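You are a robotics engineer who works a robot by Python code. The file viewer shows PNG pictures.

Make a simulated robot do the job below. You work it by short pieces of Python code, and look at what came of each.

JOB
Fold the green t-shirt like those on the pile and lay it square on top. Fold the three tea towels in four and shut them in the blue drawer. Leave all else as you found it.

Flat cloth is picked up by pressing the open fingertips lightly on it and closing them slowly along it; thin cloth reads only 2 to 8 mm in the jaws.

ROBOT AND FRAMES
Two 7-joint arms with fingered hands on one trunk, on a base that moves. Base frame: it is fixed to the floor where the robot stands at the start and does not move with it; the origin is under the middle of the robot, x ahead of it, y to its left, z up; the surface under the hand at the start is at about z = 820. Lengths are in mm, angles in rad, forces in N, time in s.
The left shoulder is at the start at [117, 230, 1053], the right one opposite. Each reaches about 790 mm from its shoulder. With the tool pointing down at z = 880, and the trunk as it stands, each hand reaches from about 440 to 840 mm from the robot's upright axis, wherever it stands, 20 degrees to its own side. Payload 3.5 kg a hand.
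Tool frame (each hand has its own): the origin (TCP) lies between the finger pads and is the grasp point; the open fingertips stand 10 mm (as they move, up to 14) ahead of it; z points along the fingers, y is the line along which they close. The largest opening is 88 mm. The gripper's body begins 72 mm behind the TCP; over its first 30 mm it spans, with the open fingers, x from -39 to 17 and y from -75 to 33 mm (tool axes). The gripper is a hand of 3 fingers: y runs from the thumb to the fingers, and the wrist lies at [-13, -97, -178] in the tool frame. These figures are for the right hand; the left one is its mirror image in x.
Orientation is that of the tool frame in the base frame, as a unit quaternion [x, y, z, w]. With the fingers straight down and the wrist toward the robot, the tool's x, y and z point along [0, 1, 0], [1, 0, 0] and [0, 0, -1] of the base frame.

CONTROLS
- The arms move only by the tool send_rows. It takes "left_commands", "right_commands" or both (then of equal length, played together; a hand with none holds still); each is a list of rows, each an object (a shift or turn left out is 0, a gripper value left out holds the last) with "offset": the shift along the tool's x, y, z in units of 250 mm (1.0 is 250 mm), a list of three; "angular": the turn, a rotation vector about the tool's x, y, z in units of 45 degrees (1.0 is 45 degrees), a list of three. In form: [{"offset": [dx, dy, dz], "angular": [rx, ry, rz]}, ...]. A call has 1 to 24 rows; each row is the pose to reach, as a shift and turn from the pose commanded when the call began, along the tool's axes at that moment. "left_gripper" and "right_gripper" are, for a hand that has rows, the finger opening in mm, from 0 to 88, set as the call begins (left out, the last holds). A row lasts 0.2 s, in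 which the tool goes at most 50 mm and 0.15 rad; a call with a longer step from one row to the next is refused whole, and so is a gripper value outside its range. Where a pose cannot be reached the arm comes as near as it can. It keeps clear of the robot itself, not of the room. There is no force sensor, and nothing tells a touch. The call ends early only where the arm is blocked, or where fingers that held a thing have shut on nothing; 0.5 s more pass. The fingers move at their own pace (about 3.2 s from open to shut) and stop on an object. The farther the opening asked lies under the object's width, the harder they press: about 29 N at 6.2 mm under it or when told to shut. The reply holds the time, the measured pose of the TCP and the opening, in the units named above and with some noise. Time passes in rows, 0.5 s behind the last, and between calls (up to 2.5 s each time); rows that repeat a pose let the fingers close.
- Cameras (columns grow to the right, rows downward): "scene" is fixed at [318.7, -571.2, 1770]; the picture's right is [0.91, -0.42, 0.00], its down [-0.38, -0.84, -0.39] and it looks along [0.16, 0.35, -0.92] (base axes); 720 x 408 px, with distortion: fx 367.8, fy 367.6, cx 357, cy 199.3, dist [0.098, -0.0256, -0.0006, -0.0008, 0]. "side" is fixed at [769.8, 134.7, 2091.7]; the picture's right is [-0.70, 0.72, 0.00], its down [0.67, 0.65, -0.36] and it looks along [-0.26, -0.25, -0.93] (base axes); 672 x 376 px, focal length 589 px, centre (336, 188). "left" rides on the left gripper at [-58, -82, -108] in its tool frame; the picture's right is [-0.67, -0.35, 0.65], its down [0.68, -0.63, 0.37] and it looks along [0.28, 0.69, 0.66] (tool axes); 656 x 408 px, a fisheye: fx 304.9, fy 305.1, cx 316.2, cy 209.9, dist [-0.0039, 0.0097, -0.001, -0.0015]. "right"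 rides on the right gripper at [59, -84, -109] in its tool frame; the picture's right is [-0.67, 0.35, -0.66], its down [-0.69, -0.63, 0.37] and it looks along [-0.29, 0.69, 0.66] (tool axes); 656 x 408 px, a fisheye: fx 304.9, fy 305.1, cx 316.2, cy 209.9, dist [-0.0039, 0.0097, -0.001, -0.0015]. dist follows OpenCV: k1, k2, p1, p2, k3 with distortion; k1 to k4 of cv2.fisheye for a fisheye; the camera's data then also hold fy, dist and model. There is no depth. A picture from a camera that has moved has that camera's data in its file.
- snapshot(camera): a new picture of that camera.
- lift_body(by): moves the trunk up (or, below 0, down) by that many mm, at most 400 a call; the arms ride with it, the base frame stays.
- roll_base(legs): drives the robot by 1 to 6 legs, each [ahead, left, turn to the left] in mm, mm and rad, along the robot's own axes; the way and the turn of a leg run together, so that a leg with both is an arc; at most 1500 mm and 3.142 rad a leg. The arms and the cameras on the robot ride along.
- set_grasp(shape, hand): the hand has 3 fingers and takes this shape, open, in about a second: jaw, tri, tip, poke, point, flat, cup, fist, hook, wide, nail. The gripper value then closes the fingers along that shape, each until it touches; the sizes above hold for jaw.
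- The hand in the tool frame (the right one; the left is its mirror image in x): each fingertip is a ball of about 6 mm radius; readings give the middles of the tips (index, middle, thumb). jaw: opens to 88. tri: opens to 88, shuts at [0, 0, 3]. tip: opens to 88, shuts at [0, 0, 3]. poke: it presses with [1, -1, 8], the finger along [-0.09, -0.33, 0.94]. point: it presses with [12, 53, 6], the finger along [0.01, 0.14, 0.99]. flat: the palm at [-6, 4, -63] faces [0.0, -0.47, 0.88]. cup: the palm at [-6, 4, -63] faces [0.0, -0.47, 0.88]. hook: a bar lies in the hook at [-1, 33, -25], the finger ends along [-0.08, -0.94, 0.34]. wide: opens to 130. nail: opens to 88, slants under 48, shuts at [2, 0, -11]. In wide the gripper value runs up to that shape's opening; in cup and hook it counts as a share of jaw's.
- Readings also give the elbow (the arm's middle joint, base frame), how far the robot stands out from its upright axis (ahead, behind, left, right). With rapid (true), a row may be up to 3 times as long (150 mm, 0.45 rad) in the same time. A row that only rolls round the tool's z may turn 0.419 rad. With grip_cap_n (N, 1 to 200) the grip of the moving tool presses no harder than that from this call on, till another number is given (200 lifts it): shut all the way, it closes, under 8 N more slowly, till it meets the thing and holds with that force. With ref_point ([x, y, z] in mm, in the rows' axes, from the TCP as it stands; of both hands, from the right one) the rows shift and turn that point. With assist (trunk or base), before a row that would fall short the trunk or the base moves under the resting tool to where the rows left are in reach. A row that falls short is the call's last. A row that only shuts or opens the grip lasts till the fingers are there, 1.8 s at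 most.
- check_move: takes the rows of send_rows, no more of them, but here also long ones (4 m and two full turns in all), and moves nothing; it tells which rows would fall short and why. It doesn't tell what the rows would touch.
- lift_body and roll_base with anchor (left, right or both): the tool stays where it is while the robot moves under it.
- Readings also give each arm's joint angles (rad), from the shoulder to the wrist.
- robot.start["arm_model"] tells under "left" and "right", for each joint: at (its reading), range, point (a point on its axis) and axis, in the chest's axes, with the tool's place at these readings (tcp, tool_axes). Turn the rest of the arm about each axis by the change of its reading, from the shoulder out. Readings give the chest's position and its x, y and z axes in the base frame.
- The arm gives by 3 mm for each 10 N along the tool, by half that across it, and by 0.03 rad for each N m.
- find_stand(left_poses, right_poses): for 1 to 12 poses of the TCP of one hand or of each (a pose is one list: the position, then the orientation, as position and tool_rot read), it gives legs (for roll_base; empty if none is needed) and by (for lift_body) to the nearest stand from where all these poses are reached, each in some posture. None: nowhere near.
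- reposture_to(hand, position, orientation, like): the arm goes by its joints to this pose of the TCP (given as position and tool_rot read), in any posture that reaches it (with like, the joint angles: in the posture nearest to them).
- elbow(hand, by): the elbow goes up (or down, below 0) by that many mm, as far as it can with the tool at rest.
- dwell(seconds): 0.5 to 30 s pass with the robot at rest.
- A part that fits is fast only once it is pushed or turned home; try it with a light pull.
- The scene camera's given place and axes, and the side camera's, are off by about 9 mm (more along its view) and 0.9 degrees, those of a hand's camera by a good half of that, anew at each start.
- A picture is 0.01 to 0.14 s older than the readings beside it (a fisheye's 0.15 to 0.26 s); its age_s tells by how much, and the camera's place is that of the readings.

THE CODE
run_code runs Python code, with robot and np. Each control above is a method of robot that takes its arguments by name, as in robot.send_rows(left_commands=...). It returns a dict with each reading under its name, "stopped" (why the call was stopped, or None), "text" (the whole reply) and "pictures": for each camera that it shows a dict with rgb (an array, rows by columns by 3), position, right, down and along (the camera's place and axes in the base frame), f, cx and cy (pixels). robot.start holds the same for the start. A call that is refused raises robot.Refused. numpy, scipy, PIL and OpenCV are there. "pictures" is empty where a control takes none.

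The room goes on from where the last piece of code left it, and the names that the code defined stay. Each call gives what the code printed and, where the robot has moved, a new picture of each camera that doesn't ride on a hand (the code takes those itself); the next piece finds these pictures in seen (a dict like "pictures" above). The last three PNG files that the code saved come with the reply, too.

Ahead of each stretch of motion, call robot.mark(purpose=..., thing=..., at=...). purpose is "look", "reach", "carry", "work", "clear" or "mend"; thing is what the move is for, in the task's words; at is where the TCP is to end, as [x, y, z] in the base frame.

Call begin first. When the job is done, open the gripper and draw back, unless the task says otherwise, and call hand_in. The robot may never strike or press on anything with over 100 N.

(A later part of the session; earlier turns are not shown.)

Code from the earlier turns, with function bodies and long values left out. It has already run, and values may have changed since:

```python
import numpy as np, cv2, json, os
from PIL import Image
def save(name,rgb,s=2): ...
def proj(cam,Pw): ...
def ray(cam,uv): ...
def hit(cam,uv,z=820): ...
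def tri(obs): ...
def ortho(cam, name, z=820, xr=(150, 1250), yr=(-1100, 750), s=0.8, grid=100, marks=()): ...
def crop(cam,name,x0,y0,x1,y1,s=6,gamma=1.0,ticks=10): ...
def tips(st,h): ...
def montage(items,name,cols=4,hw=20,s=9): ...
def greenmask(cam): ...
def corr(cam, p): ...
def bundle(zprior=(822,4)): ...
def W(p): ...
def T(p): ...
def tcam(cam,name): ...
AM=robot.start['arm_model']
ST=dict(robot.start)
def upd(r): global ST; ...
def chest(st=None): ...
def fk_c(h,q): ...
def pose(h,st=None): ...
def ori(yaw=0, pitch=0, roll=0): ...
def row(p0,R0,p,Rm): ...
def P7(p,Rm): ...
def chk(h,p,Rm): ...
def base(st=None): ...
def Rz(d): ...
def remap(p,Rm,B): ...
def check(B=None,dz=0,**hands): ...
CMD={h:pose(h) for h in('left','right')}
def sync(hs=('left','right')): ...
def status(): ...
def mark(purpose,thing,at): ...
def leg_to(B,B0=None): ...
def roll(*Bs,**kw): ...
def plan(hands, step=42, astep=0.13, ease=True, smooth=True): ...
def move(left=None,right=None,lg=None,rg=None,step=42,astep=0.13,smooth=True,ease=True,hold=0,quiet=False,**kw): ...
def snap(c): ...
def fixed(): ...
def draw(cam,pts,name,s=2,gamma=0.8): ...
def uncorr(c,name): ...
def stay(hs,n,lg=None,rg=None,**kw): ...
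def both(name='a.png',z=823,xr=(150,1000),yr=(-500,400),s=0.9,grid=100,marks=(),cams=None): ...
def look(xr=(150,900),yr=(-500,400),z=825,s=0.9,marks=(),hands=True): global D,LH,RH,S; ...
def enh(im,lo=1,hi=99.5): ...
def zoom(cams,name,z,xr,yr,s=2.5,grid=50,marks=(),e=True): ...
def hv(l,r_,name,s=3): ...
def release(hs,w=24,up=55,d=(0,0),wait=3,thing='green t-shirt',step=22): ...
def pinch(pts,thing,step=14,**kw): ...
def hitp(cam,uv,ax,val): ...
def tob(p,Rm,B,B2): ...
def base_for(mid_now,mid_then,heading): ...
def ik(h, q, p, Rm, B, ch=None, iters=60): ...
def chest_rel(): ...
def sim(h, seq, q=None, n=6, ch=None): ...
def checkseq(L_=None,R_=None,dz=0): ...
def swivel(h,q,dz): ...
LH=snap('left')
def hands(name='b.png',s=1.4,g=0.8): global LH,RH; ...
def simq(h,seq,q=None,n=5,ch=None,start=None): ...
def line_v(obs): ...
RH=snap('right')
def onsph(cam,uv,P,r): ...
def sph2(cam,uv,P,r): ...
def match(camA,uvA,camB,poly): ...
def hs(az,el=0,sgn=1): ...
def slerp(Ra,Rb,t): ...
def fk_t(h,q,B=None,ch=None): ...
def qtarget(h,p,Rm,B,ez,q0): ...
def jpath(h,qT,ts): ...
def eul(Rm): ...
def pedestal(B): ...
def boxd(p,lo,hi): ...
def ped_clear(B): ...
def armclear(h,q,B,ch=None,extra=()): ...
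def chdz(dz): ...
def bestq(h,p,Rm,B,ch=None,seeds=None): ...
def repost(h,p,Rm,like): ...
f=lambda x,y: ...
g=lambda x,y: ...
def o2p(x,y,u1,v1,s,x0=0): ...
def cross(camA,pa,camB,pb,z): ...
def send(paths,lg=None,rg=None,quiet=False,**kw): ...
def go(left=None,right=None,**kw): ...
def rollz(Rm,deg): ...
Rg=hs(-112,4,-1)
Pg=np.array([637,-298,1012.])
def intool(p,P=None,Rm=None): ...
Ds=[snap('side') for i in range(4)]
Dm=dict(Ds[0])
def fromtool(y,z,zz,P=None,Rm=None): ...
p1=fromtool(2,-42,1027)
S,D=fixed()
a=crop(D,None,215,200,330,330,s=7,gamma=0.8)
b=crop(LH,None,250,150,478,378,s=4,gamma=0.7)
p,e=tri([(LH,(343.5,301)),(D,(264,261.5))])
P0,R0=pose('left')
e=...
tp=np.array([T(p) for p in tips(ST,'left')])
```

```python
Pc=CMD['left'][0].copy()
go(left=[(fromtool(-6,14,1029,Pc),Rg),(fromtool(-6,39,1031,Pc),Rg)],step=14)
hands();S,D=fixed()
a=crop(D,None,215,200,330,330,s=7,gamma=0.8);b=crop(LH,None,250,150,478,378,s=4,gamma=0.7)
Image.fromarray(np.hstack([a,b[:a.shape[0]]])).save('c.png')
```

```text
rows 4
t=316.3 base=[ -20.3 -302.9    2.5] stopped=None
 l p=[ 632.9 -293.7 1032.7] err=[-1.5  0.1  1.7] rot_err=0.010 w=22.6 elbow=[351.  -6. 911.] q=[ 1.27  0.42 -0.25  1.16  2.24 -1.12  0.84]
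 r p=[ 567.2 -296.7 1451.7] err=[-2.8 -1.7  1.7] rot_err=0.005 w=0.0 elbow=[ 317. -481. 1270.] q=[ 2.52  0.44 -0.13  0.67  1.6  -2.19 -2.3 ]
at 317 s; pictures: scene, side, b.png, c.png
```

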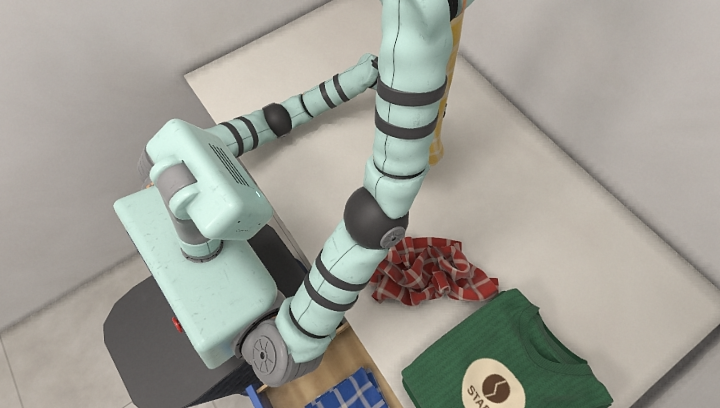

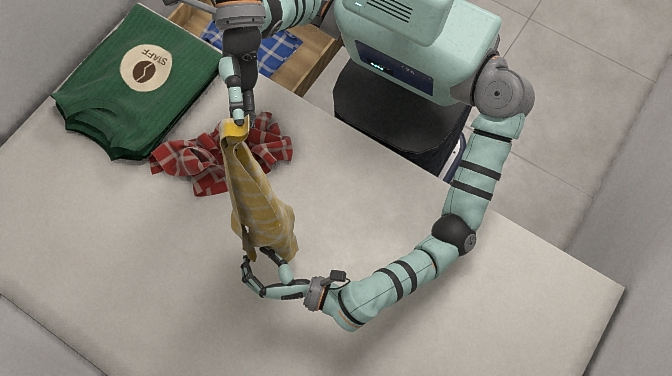

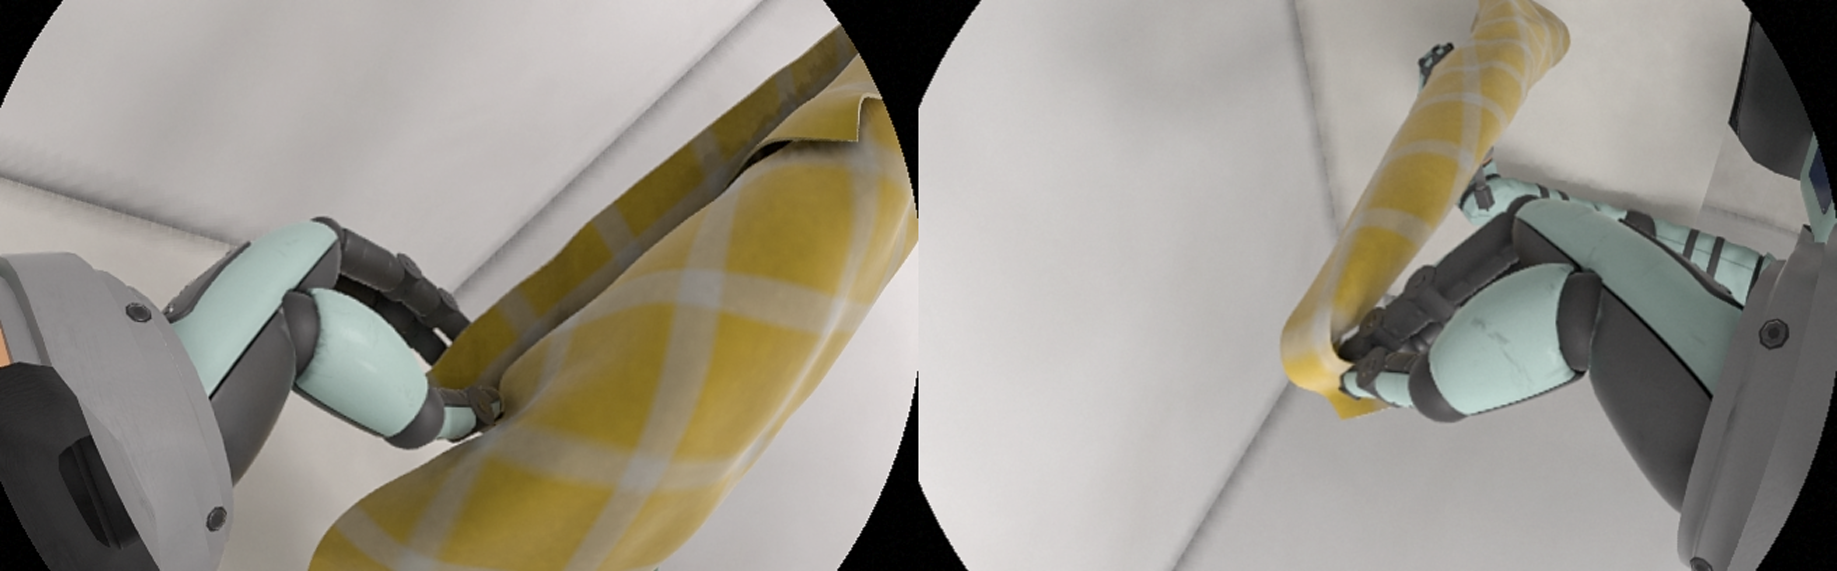

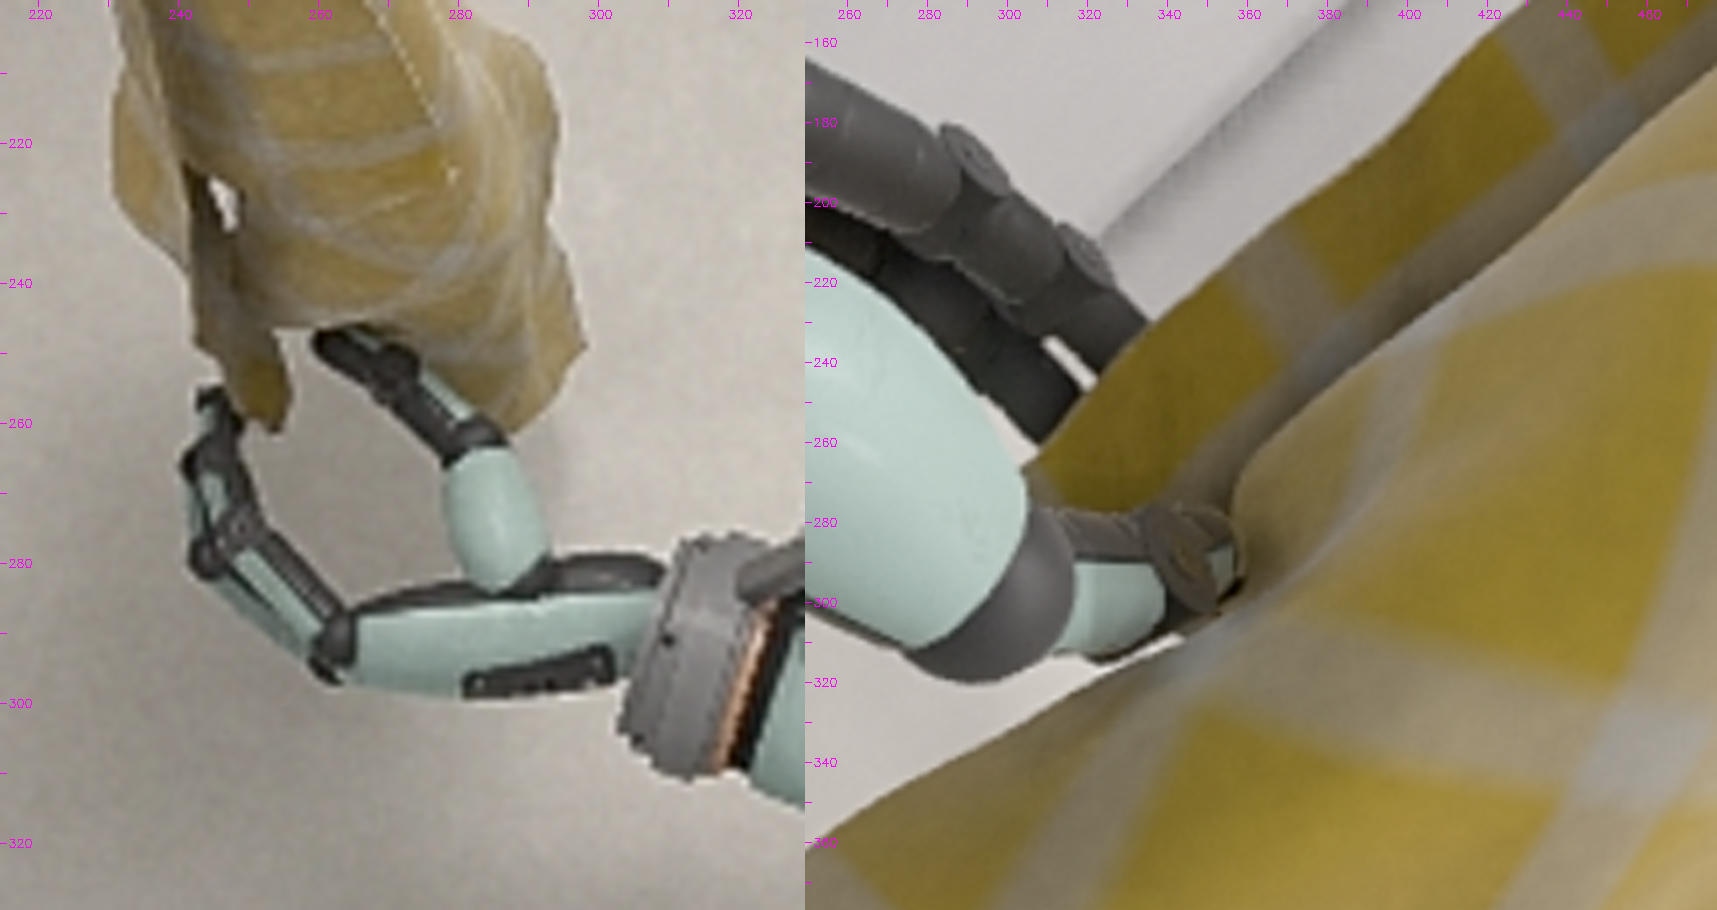

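```python
Pc=CMD['left'][0].copy()
mark('work','yellow tea towel',fromtool(4,0,1031,Pc))
p=fromtool(4,0,1031,Pc)
send({'left':[(Pc+(p-Pc)*t,Rg) for t in (0.3,0.6,1,1,1)]},lg=0)
print(ST['left_fingertips'])
hands();S,D=fixed()
a=crop(D,None,215,200,330,330,s=7,gamma=0.8);b=crop(LH,None,250,150,478,378,s=4,gamma=0.7)
Image.fromarray(np.hstack([a,b[:a.shape[0]]])).save('c.png')
```

```text
rows 5
t=318.5 base=[ -20.3 -302.9    2.5] stopped=None
 l p=[ 636.7 -295.5 1032.8] err=[-1.4 -0.3  1.8] rot_err=0.010 w=0.0 elbow=[353.  -9. 914.] q=[ 1.28  0.41 -0.25  1.13  2.25 -1.13  0.83]
 r p=[ 567.1 -296.6 1451.8] err=[-2.9 -1.6  1.8] rot_err=0.005 w=0.0 elbow=[ 317. -481. 1270.] q=[ 2.52  0.44 -0.13  0.67  1.6  -2.19 -2.3 ]
[[-6.0, 2.9, 3.6], [9.0, 1.3, 4.5], [0.8, -10.2, 4.0]]
at 320 s; pictures: scene, side, b.png, c.png
```

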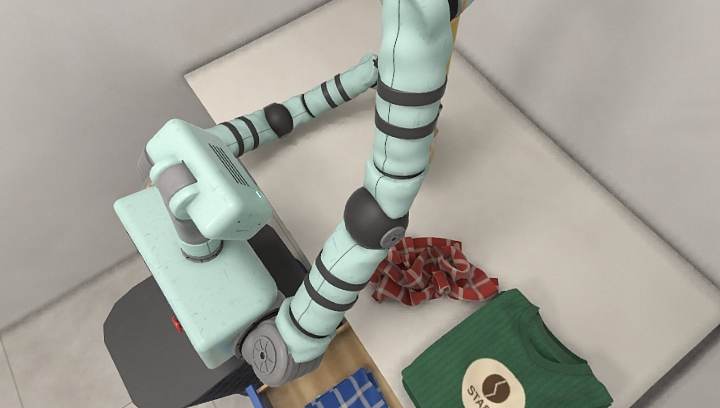

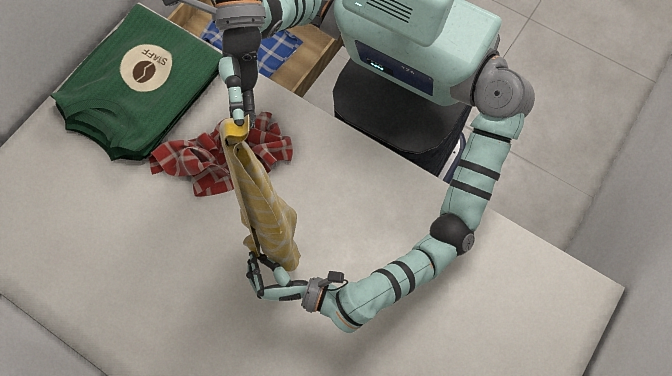

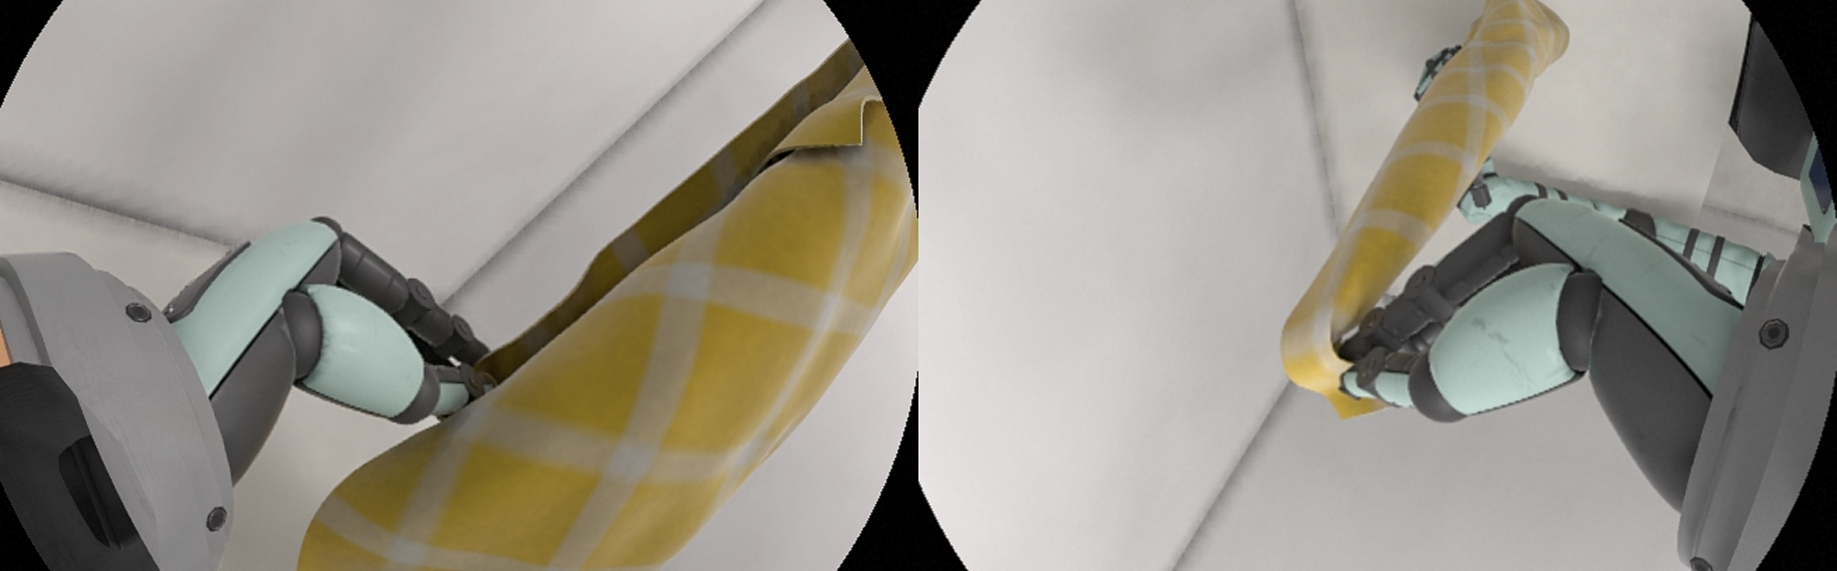

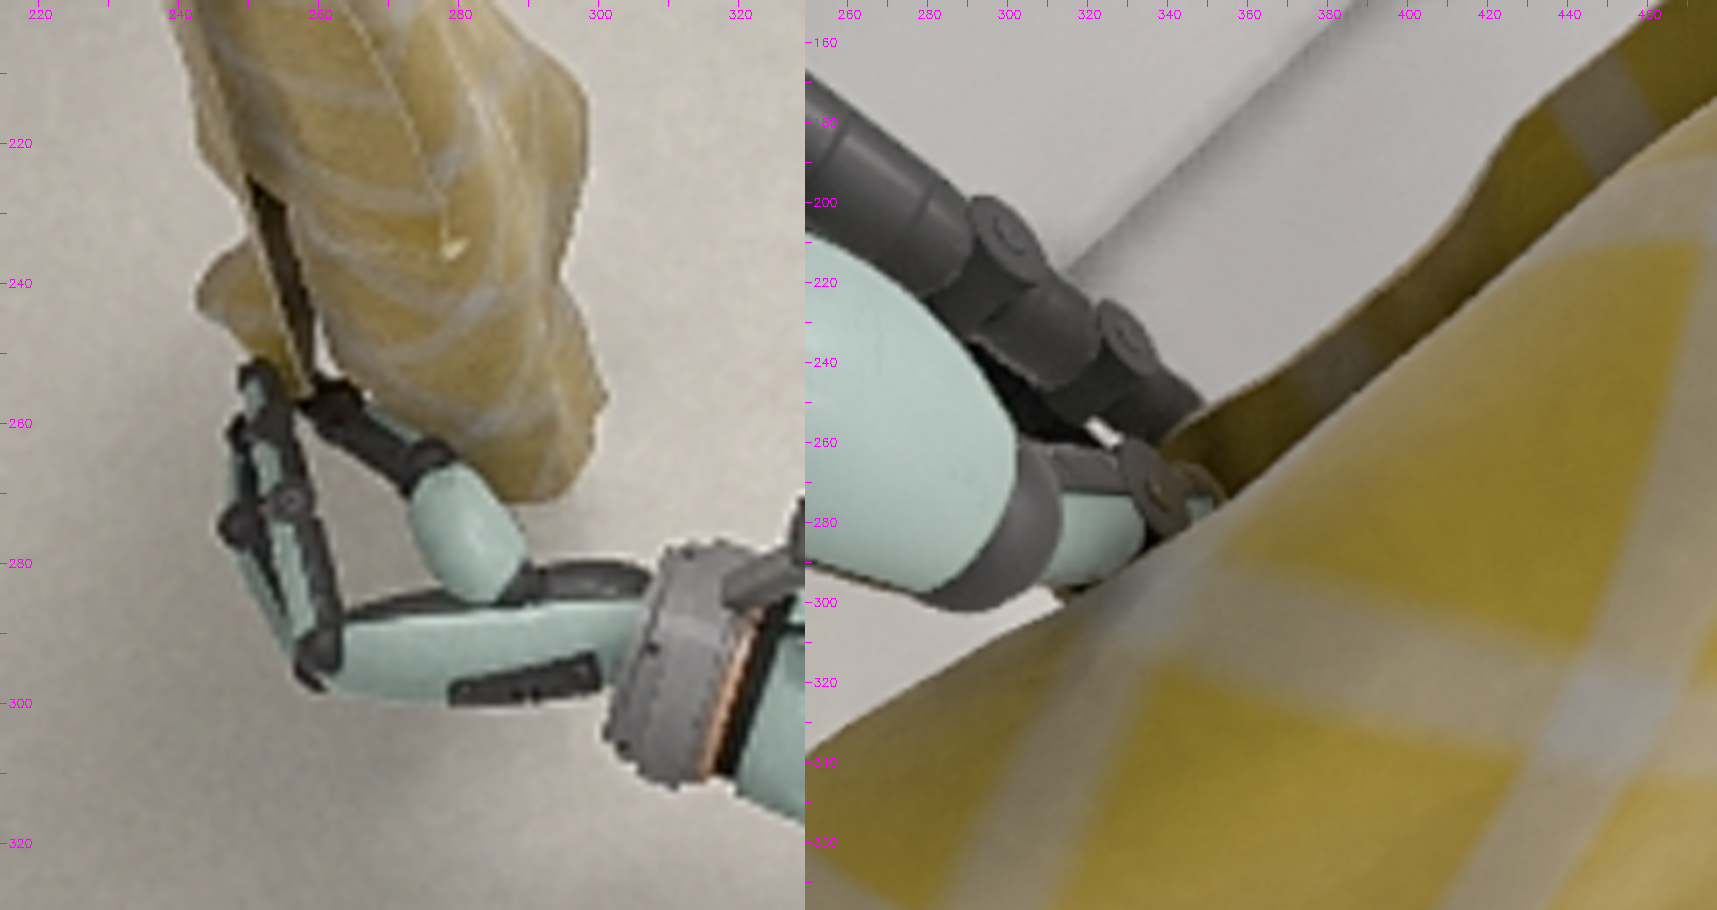

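```python
B=base();print(B)
PLs=np.array([470,105,1195.]);PRs=np.array([470,-335,1195.])
RLs=ori(0,20);RRs=ori(5,20)
for h,p,Rm,q0 in (('left',PLs,RLs,[1.3,.6,0,1.5,0,0.5,0]),('right',PRs,RRs,[1.3,.6,0,1.5,0,0.5,0])):
    print(h,np.round(ST[h+'_joint angles'],2))
    for ez in (1000,1100,1200):
        for q00 in (q0,ST[h+'_joint angles']):
            q,e,el=qtarget(h,p,Rm,B,ez,np.array(q00,float));print('  ',ez,q.round(2),round(e,1),el.round(0))
am=robot.start['arm_model']
print([j['range'] for j in am['left']['joints']] if 'joints' in am['left'] else am['left'].keys())
print([j['range'] for j in am['right']['joints']] if 'joints' in am['right'] else '')
```

```text
[ -20.33591202 -302.87281272    2.47098708]
left [ 1.28  0.41 -0.25  1.13  2.25 -1.13  0.83]
   1000 [ 1.39  1.17  0.32  1.81  2.32 -2.84  1.59] 0.3 [ 275.  174. 1051.]
   1000 [ 1.39  1.17  0.32  1.81  2.32 -2.84  1.59] 0.3 [ 275.  174. 1051.]
   1100 [ 1.22  1.61  0.1   1.8   2.08 -1.98  1.11] 0.2 [ 175.  221. 1100.]
   1100 [ 1.22  1.61  0.09  1.8   2.08 -1.98  1.12] 0.3 [ 175.  221. 1100.]
   1200 [ 2.95  1.92 -1.93  1.85  2.05 -1.52  0.92] 0.2 [ 104.  218. 1159.]
   1200 [ 3.93  1.86 -2.98  1.8   2.03 -1.43  0.88] 0.2 [  92.  213. 1173.]
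right [ 2.52  0.44 -0.13  0.67  1.6  -2.19 -2.3 ]
   1000 [ 2.08 -0.38  0.63  1.95  0.22 -2.84  0.86] 97.3 [ 315. -310. 1078.]
   1000 [ 2.17  0.78 -0.72  1.85  2.74 -2.84 -2.98] 214.4 [ 372. -582. 1192.]
   1100 [ 2.08 -0.38  0.63  1.95  0.22 -2.84  0.86] 97.3 [ 315. -310. 1078.]
   1100 [ 2.17  0.78 -0.72  1.85  2.74 -2.84 -2.98] 214.4 [ 372. -582. 1192.]
   1200 [ 2.95 -0.38  2.08  2.08 -1.03 -1.62 -0.16] 213.5 [ 197. -288. 1225.]
   1200 [ 2.17  0.78 -0.72  1.85  2.74 -2.84 -2.98] 214.4 [ 372. -582. 1192.]
dict_keys(['at', 'range', 'point', 'axis', 'slides', 'tcp', 'tool_axes'])

at 320 s; pictures: none, as the robot has not moved
```

```python
print(np.round(AM['left']['range'],2).tolist());print(np.round(AM['right']['range'],2).tolist())
def allq(h,p,Rm,B=None,n=24,seed=0):
    B=base() if B is None else B
    rs=np.random.RandomState(seed);rg=np.array(AM[h]['range']);out=[]
    for i in range(n):
        q0=rg[:,0]+rs.rand(7)*(rg[:,1]-rg[:,0]);q0[:4]=[1.5+rs.randn()*.4,.7+rs.randn()*.3,rs.randn()*.4,1.3]
        q,e,pts=ik(h,q0,p,Rm,B,iters=80)
        if e<1.5: out.append((min((q-rg[:,0]).min(),(rg[:,1]-q).min()),q,pts[3]))
    out.sort(key=lambda t:-t[0]);return out
for u in (500,600):
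  for pitch in (35,55,75):
    for h,v,yaw in (('left',105,0),('right',-335,5)):
        o=allq(h,np.array([u,v,1195.]),ori(yaw,pitch),n=14)
        print(u,pitch,h,[(round(m,2),q.round(1).tolist(),el.round().tolist()) for m,q,el in o[:1]],len(o))
```

```text
[[-1.15, 2.97], [-0.4, 2.57], [-2.57, 2.57], [0.03, 2.51], [-2.86, 2.86], [-2.86, 2.86], [-3.0, 3.0]]
[[-1.15, 2.97], [-0.4, 2.57], [-2.57, 2.57], [0.03, 2.51], [-2.86, 2.86], [-2.86, 2.86], [-3.0, 3.0]]
500 35 left [(np.float64(0.65), [-0.0, 1.9, 1.0, 1.9, 1.8, -1.2, 0.9], [95.0, 226.0, 1131.0])] 11
500 35 right [(np.float64(0.45), [2.2, 1.0, -1.0, 2.1, 1.7, -2.2, 2.2], [352.0, -635.0, 1200.0])] 7
500 55 left [(np.float64(0.43), [-0.3, 1.7, 1.2, 2.1, 1.1, -0.8, 1.2], [62.0, 238.0, 1094.0])] 12
500 55 right [(np.float64(0.26), [1.6, 0.3, -0.3, 2.3, 1.9, 2.6, 2.6], [403.0, -503.0, 989.0])] 9
500 75 left [(np.float64(0.32), [-0.4, 1.6, 1.0, 2.2, 0.1, -0.6, 1.9], [49.0, 241.0, 1072.0])] 12
500 75 right [(np.float64(0.17), [1.2, -0.2, -0.2, 2.3, -0.2, -1.5, 0.6], [311.0, -406.0, 860.0])] 11
600 35 left [(np.float64(0.81), [1.4, 0.9, 0.3, 1.6, 1.3, -2.0, 0.7], [329.0, 116.0, 1010.0])] 12
600 35 right [(np.float64(0.75), [2.1, 0.9, -0.9, 1.8, 1.4, -1.9, 1.8], [375.0, -620.0, 1163.0])] 10
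600 55 left [(np.float64(0.66), [1.2, 0.8, 0.5, 1.9, 1.1, -1.6, 0.5], [311.0, 113.0, 940.0])] 12
600 55 right [(np.float64(0.55), [1.6, 0.5, -0.4, 2.0, 0.7, -2.0, 1.4], [406.0, -556.0, 1003.0])] 9
600 75 left [(np.float64(0.59), [0.8, 1.6, -0.1, 1.9, 0.0, -0.6, 1.9], [147.0, 233.0, 1068.0])] 10
600 75 right [(np.float64(0.46), [1.4, 0.6, -0.6, 2.1, 0.2, -1.6, 1.4], [394.0, -594.0, 972.0])] 11
at 320 s; pictures: none, as the robot has not moved
```

```python
PLs=np.array([590,100,1190.]);PRs=np.array([590,-335,1190.])
RLs=ori(0,45);RRs=ori(5,45)
qL,e,el=qtarget('left',PLs,RLs,B,1000,np.array([1.3,.85,.4,1.75,1.2,-1.8,.6]));print(qL.round(2),e,el.round())
qR,e,el=qtarget('right',PRs,RRs,B,1100,np.array([1.9,.7,-.6,1.9,1.05,-2.0,1.6]));print(qR.round(2),e,el.round())
ts=np.linspace(0,1,9)[1:]
JL=jpath('left',qL,ts);JR=jpath('right',qR,ts)
for (pl,Rl),(pr,Rr) in zip(JL,JR):
    print(pl.round(),'x',Rl[:,0].round(1),'z',Rl[:,2].round(1),'|',pr.round(),'x',Rr[:,0].round(1),'y',Rr[:,1].round(1),'z',Rr[:,2].round(1))
```

```text
[ 1.14  1.15  0.2   1.8   1.3  -1.54  0.79] 0.000485682865489374 [ 259.  183. 1000.]
[ 1.84  0.79 -0.71  1.92  1.14 -2.05  1.77] 0.2471153846591685 [ 395. -611. 1101.]
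[ 642. -254. 1043.] x [ 0.1  0.1 -1. ] z [-0.3 -0.9 -0.1] | [ 586. -328. 1439.] x [ 0.3 -0.9 -0.3] y [-0.   0.4 -0.9] z [0.9 0.3 0.1]
[ 647. -206. 1050.] x [ 0.3  0.3 -0.9] z [-0.2 -0.9 -0.3] | [ 598. -357. 1419.] x [ 0.  -0.8 -0.6] y [ 0.1  0.6 -0.8] z [ 1. -0.  0.]
[ 650. -156. 1060.] x [ 0.3  0.4 -0.8] z [-0.  -0.9 -0.5] | [ 603. -376. 1391.] x [-0.2 -0.5 -0.9] y [ 0.2  0.8 -0.5] z [ 1.  -0.3 -0.1]
[ 650. -104. 1074.] x [ 0.4  0.6 -0.7] z [ 0.2 -0.8 -0.6] | [ 605. -382. 1357.] x [-0.3 -0.1 -0.9] y [ 0.4  0.9 -0.2] z [ 0.9 -0.4 -0.3]
[ 645.  -51. 1093.] x [ 0.3  0.8 -0.5] z [ 0.3 -0.6 -0.7] | [ 605. -379. 1319.] x [-0.3  0.3 -0.9] y [0.6 0.8 0.1] z [ 0.8 -0.5 -0.4]
[ 635.    2. 1119.] x [ 0.3  0.9 -0.4] z [ 0.5 -0.5 -0.8] | [ 603. -368. 1277.] x [-0.2  0.7 -0.7] y [0.7 0.6 0.4] z [ 0.7 -0.4 -0.6]
[ 617.   54. 1151.] x [ 0.2  1.  -0.2] z [ 0.6 -0.2 -0.8] | [ 599. -352. 1234.] x [-0.1  0.9 -0.4] y [0.7 0.4 0.6] z [ 0.7 -0.2 -0.7]
[ 590.  100. 1190.] x [0. 1. 0.] z [ 0.7 -0.  -0.7] | [ 590. -335. 1190.] x [-0.1  1.   0. ] y [0.7 0.1 0.7] z [ 0.7  0.1 -0.7]
at 320 s; pictures: none, as the robot has not moved
```

```python
PR_=[(580,-310,1448),(590,-328,1438),(596,-340,1422),(600,-348,1398),(600,-350,1360),(598,-347,1310),(595,-341,1250),(590,-335,1190)]
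PL_=[(640,-245,1040),(645,-180,1055),(645,-115,1075),(640,-55,1100),(632,0,1128),(620,45,1155),(606,78,1176),(590,100,1190)]
WL=[(np.array(p,float),j[1]) for p,j in zip(PL_,JL)];WR=[(np.array(p,float),j[1]) for p,j in zip(PR_,JR)]
sim('left',[(B,p,R_) for p,R_ in WL],n=3);sim('right',[(B,p,R_) for p,R_ in WR],n=3)
print(check(left=WL,right=WR))
mark('work','yellow tea towel',PLs)
go(left=WL[:4],right=WR[:4],astep=0.14)
hands()
```

```text
l [ 640. -245. 1040.] e=0 elbow [346.  33. 921.] v 6..33 zmin 914 wrist [ 598.  -42. 1038.] [ 1.26  0.55 -0.23  1.23  2.18 -1.15  0.8 ]
l [ 645. -180. 1055.] e=0 elbow [336.  74. 940.] v 47..74 zmin 927 wrist [ 582.   16. 1077.] [ 1.25  0.7  -0.2   1.29  2.13 -1.2   0.77]
l [ 645. -115. 1075.] e=0 elbow [320. 112. 961.] v 88..112 zmin 947 wrist [ 557.   68. 1118.] [ 1.24  0.85 -0.16  1.34  2.08 -1.24  0.75]
l [ 640.  -55. 1100.] e=0 elbow [300. 144. 985.] v 123..144 zmin 969 wrist [ 524.  106. 1160.] [ 1.24  0.99 -0.12  1.4   2.   -1.27  0.73]
l [ 632.    0. 1128.] e=0 elbow [ 278.  169. 1008.] v 153..169 zmin 993 wrist [ 489.  132. 1200.] [ 1.23  1.12 -0.08  1.46  1.9  -1.28  0.71]
l [ 620.   45. 1155.] e=0 elbow [ 255.  188. 1027.] v 176..188 zmin 1014 wrist [ 452.  142. 1230.] [ 1.21  1.24 -0.05  1.54  1.77 -1.28  0.72]
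l [ 606.   78. 1176.] e=0 elbow [ 231.  203. 1039.] v 194..203 zmin 1031 wrist [ 419.  134. 1246.] [ 1.17  1.34 -0.02  1.66  1.58 -1.26  0.76]
l [ 590.  100. 1190.] e=0 elbow [ 210.  214. 1047.] v 207..214 zmin 1042 wrist [ 391.  113. 1246.] [ 1.1   1.42  0.01  1.8   1.34 -1.26  0.87]
r [ 580. -310. 1448.] e=0 elbow [ 324. -478. 1264.] v -481..-478 zmin 1263 wrist [ 405. -390. 1525.] [ 2.49  0.44 -0.19  0.73  1.48 -2.13 -1.82]
r [ 590. -328. 1438.] e=0 elbow [ 332. -478. 1254.] v -479..-478 zmin 1254 wrist [ 403. -377. 1514.] [ 2.45  0.44 -0.24  0.81  1.37 -2.1  -1.35]
r [ 596. -340. 1422.] e=0 elbow [ 343. -477. 1241.] v -478..-477 zmin 1241 wrist [ 404. -364. 1498.] [ 2.4   0.43 -0.26  0.9   1.25 -2.09 -0.88]
r [ 600. -348. 1398.] e=0 elbow [ 359. -479. 1218.] v -479..-479 zmin 1218 wrist [ 407. -357. 1473.] [ 2.32  0.42 -0.26  1.03  1.14 -2.11 -0.41]
r [ 600. -350. 1360.] e=0 elbow [ 380. -481. 1178.] v -481..-481 zmin 1178 wrist [ 406. -352. 1434.] [ 2.18  0.4  -0.22  1.23  1.05 -2.19  0.07]
r [ 598. -347. 1310.] e=0 elbow [ 398. -477. 1122.] v -481..-477 zmin 1122 wrist [ 403. -352. 1380.] [ 2.    0.33 -0.17  1.47  0.93 -2.27  0.5 ]
r [ 595. -341. 1250.] e=0 elbow [ 404. -470. 1051.] v -475..-470 zmin 1051 wrist [ 398. -355. 1314.] [ 1.79  0.24 -0.12  1.7   0.78 -2.29  0.85]
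r [ 590. -335. 1190.] e=0 elbow [ 394. -464.  977.] v -467..-464 zmin 977 wrist [ 393. -364. 1247.] [ 1.57  0.15 -0.11  1.91  0.62 -2.22  1.13]
right hand would fall short: row 8 (row 8: joint 6, 7 at its end (1 is at the shoulder); short by 14.0 mm and 1.484 rad; another posture of the arm reaches the last pose
rows 15
t=325.7 base=[ -20.3 -302.9    2.5] stopped=None
 l p=[ 637.9  -55.  1102.9] err=[-2.1 -0.   2.9] rot_err=0.006 w=0.0 elbow=[300. 143. 989.] q=[ 1.25  1.   -0.13  1.42  2.   -1.26  0.74]
 r p=[ 596.7 -348.1 1399. ] err=[-3.3 -0.1  1. ] rot_err=0.002 w=0.0 elbow=[ 355. -478. 1220.] q=[ 2.33  0.41 -0.25  1.02  1.13 -2.12 -0.41]
at 326 s; pictures: scene, side, b.png
```

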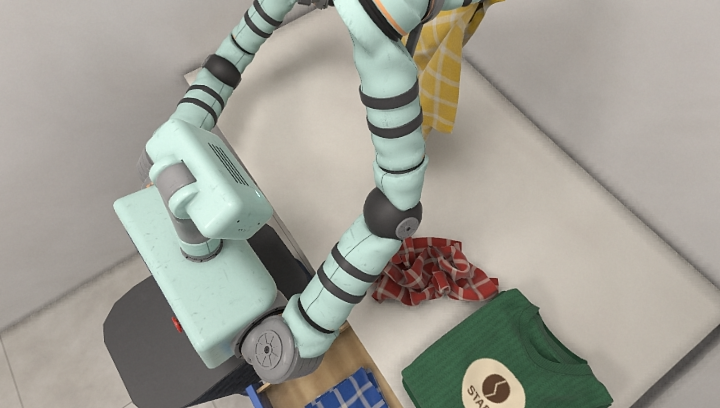

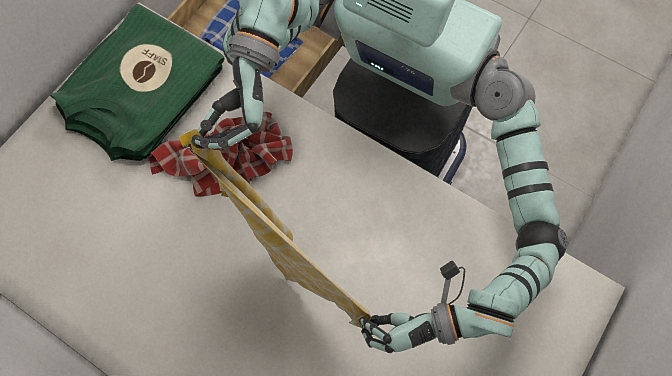

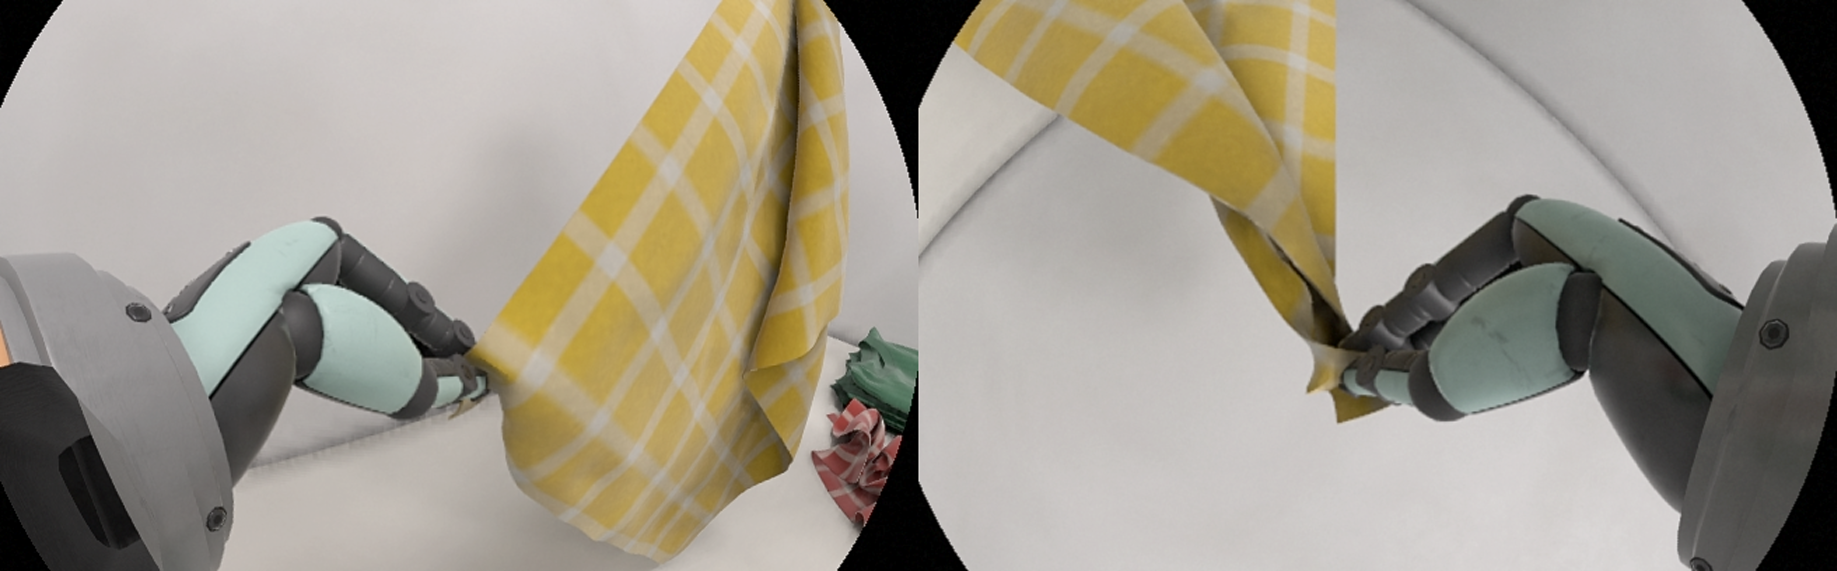

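```python
go(left=WL[4:],right=WR[4:],astep=0.14)
hands();S,D=fixed()
```

```text
rows 13
t=329.8 base=[ -20.3 -302.9    2.5] stopped=None
 l p=[ 586.8   98.9 1192.9] err=[-3.2 -1.1  2.9] rot_err=0.004 w=0.0 elbow=[ 208.  213. 1054.] q=[ 1.12  1.43 -0.02  1.8   1.35 -1.26  0.88]
 r p=[ 587.  -334.9 1191.7] err=[-3.   0.1  1.7] rot_err=0.004 w=0.0 elbow=[ 400. -487.  990.] q=[ 1.59  0.23 -0.16  1.91  0.71 -2.25  1.24]
at 331 s; pictures: scene, side, b.png
```

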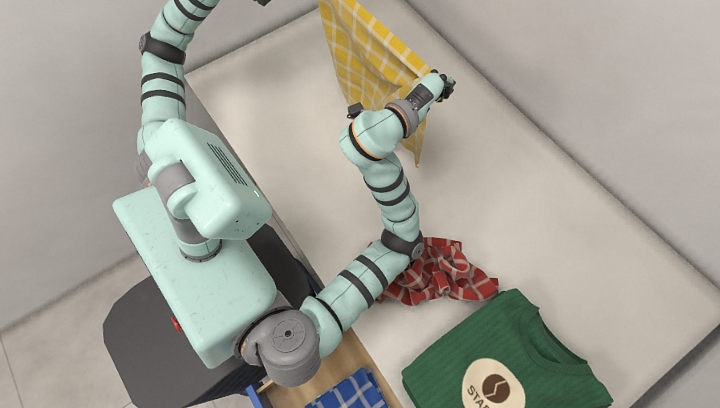

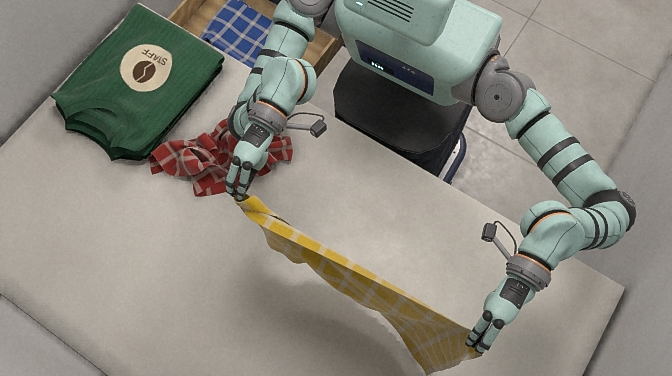

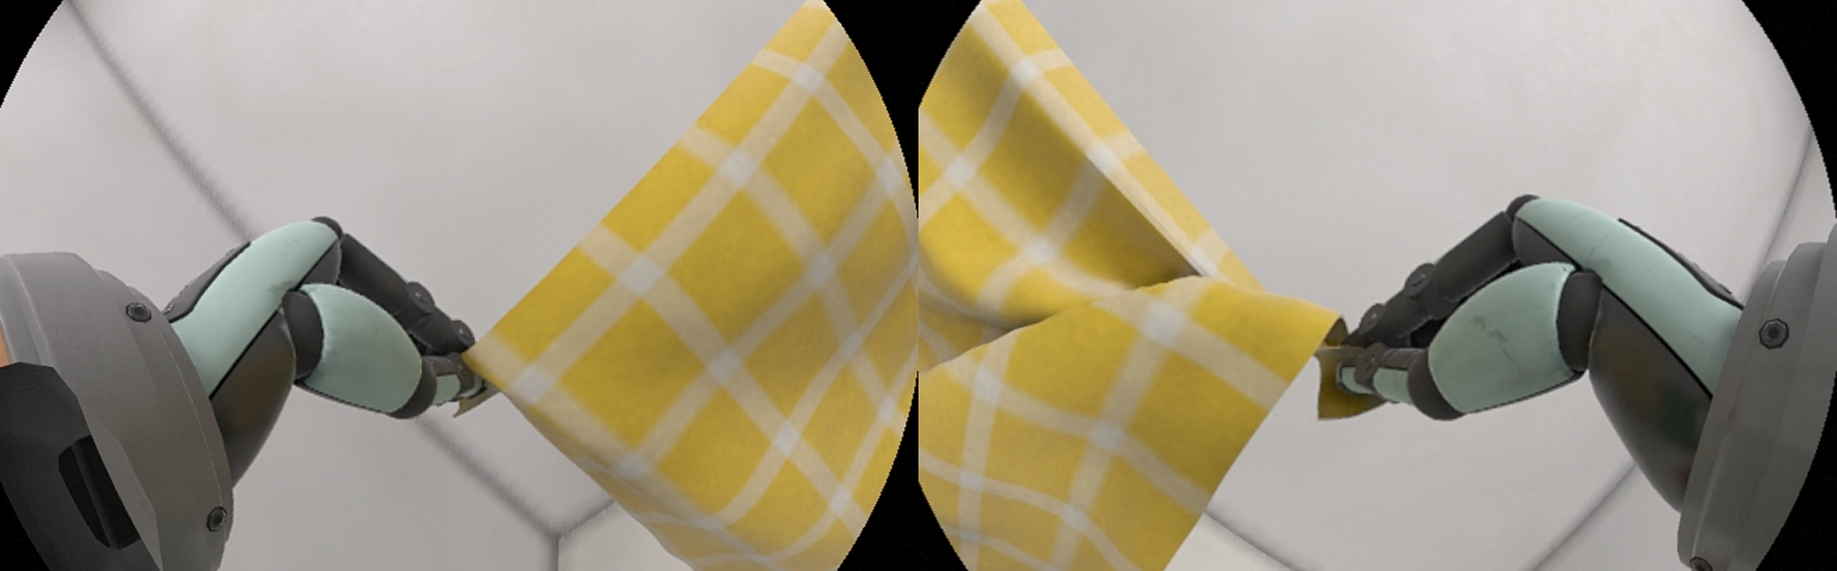

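```python
def avg(name,n=3):
    cs=[snap(name) for i in range(n)];c=dict(cs[0]);c['rgb']=np.mean([np.asarray(d['rgb'],float) for d in cs],0);return c
S,D=avg('scene'),avg('side')
crop(D,'d.png',210,170,340,290,s=8,gamma=0.9)
crop(S,'s.png',310,0,470,180,s=6,gamma=0.9)
crop(RH,'c.png',150,150,400,408,s=4,gamma=0.7)
```

```text
at 332 s; pictures: d.png, s.png, c.png
```

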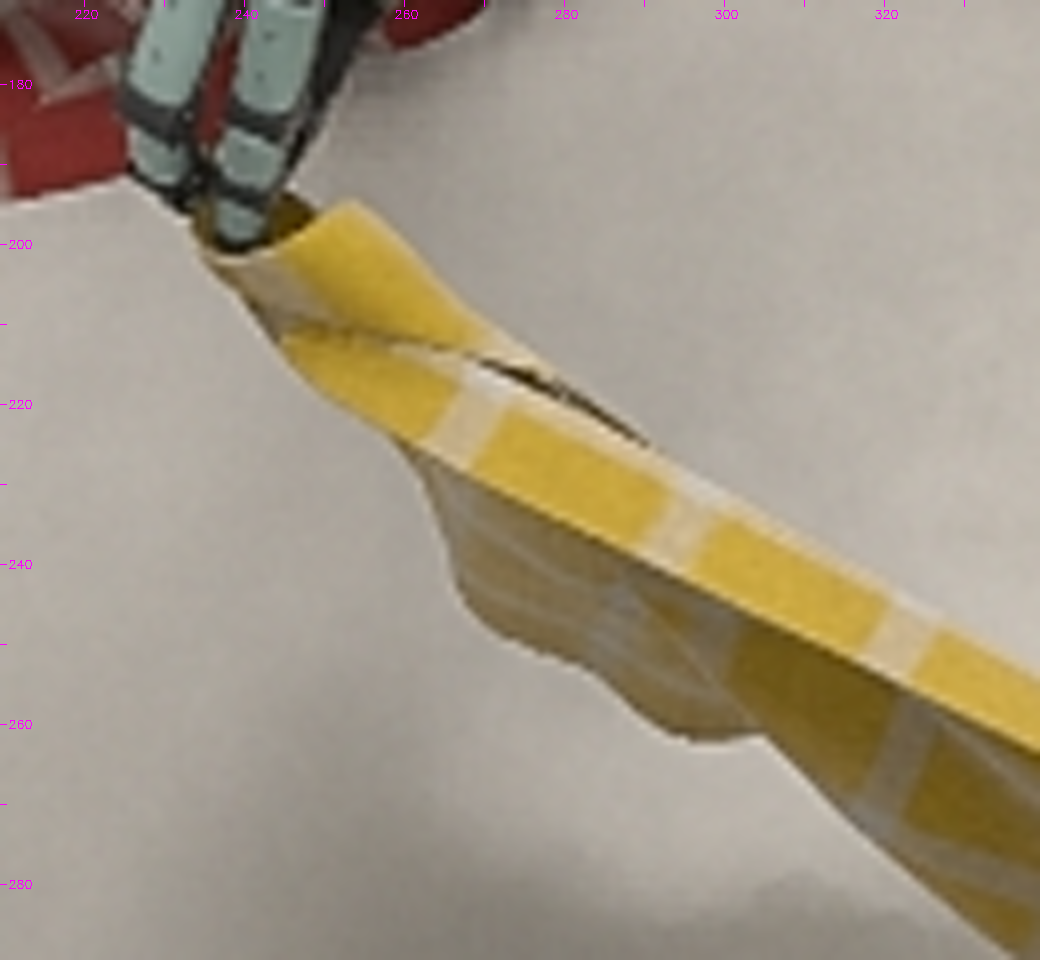

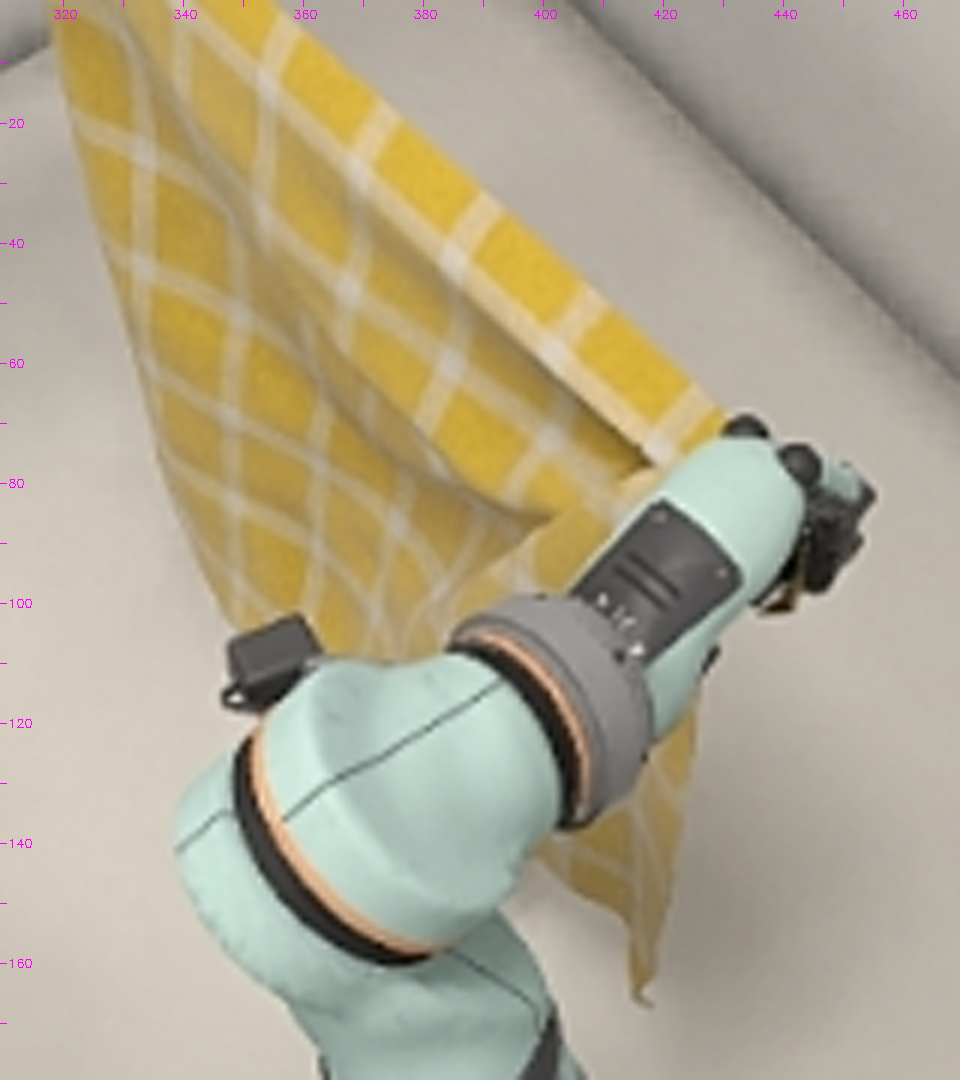

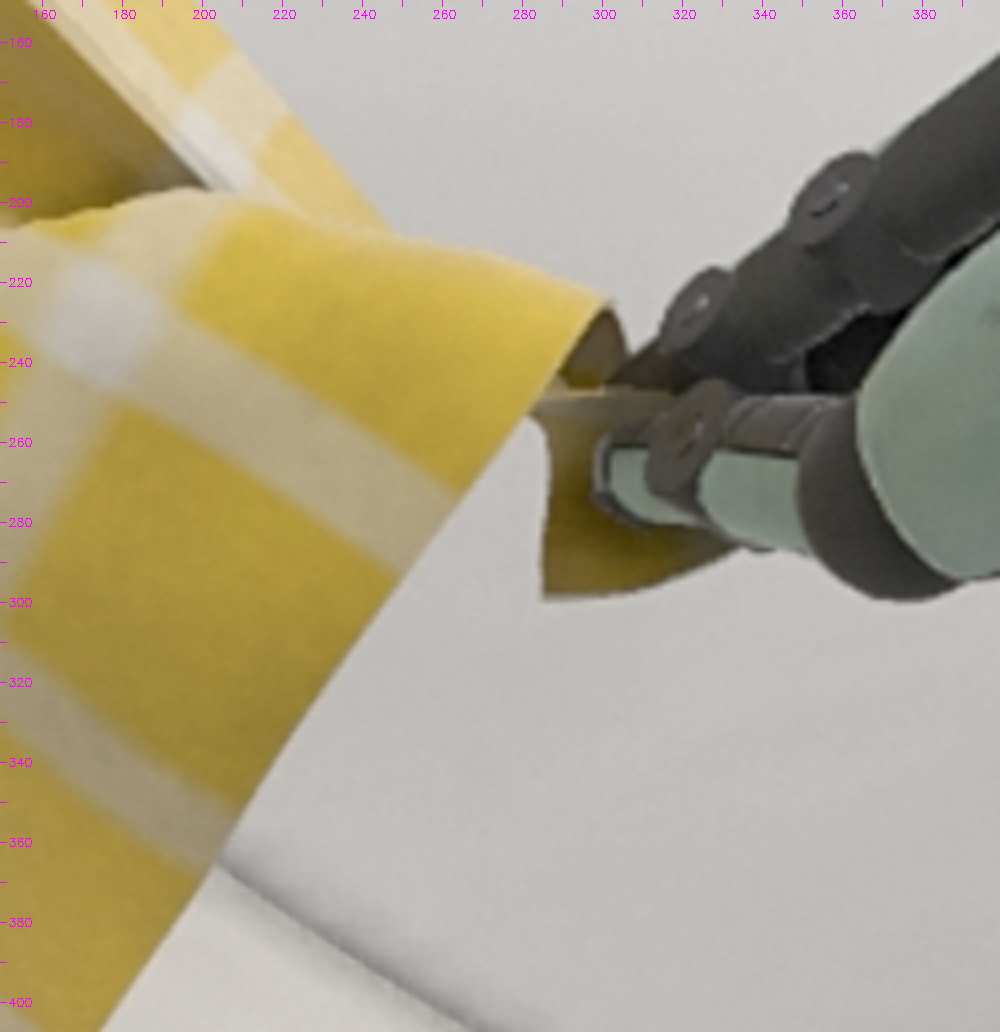

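```python
B=base()
for v in (-20,40):
  for yaw,pitch,roll_ in ((0,45,0),(20,35,0),(20,35,25),(0,30,35),(30,50,0),(20,20,20),(45,45,0)):
    r=simq('left',[(B,np.array([585,80,1300.]),slerp(CMD['left'][1],ori(yaw,pitch,roll_),.45)),(B,np.array([560,v,1425.]),ori(yaw,pitch,roll_))])
    print(v,yaw,pitch,roll_,'E %.0f M %.2f tv %.1f'%(r['E'],r['M'],r['tv']),r['q'].round(2),round(r['vmax']))
for az in (50,70,90):
    r=simq('right',[(B,np.array([585,-260,1080.]),slerp(CMD['right'][1],hs(az,-5),.5)),(B,np.array([545,-140,1010.]),hs(az,-5))])
    print(az,'E %.0f M %.2f tv %.1f'%(r['E'],r['M'],r['tv']),r['q'].round(2),round(r['vmin']),round(r['zmin']))
```

```text
-20 0 45 0 E 0 M 0.73 tv 3.4 [ 2.23  1.06 -0.48  1.27  1.45 -1.87  1.  ] 211
-20 20 35 0 E 0 M 0.54 tv 4.8 [ 2.43  0.89 -0.65  1.02  1.38 -2.22  1.28] 209
-20 20 35 25 E 0 M 0.47 tv 5.6 [ 2.5   0.74 -0.81  0.87  1.17 -2.33  1.15] 208
-20 0 30 35 E 0 M 0.50 tv 4.9 [ 2.46  0.82 -0.74  0.97  1.28 -2.24  0.85] 209
-20 30 50 0 E 0 M 0.63 tv 4.6 [ 2.28  0.9  -0.63  1.31  1.1  -2.23  1.42] 210
-20 20 20 20 E 15 M 0.03 tv 8.0 [ 2.78  0.5  -0.94  0.07  1.16 -2.    0.74] 207
-20 45 45 0 E 0 M 0.42 tv 5.6 [ 2.4   0.76 -0.74  1.05  1.07 -2.44  1.59] 209
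40 0 45 0 E 0 M 0.75 tv 3.2 [ 2.2   1.14 -0.42  1.19  1.48 -1.81  0.83] 211
40 20 35 0 E 0 M 0.57 tv 4.5 [ 2.4   0.98 -0.6   0.99  1.35 -2.14  1.13] 209
40 20 35 25 E 0 M 0.52 tv 5.2 [ 2.45  0.86 -0.76  0.92  1.13 -2.25  1.02] 208
40 0 30 35 E 0 M 0.55 tv 4.7 [ 2.42  0.92 -0.7   0.99  1.25 -2.16  0.71] 209
40 30 50 0 E 0 M 0.72 tv 4.1 [ 2.23  1.02 -0.57  1.32  1.08 -2.11  1.28] 210
40 20 20 20 E 12 M 0.03 tv 7.8 [ 2.77  0.6  -0.93  0.06  1.11 -1.92  0.62] 207
40 45 45 0 E 0 M 0.54 tv 5.2 [ 2.35  0.88 -0.7   1.09  1.02 -2.32  1.45] 209
50 E 0 M 0.16 tv 4.9 [ 0.97 -0.24 -0.58  1.81 -0.28 -1.46  2.54] -478 818
70 E 0 M 0.19 tv 4.0 [ 0.9  -0.21 -0.39  1.9   0.14 -1.19  2.03] -477 805
90 E 0 M 0.14 tv 3.0 [ 0.93 -0.26 -0.11  1.82  0.76 -1.22  1.49] -475 813
at 332 s; pictures: none, as the robot has not moved
```

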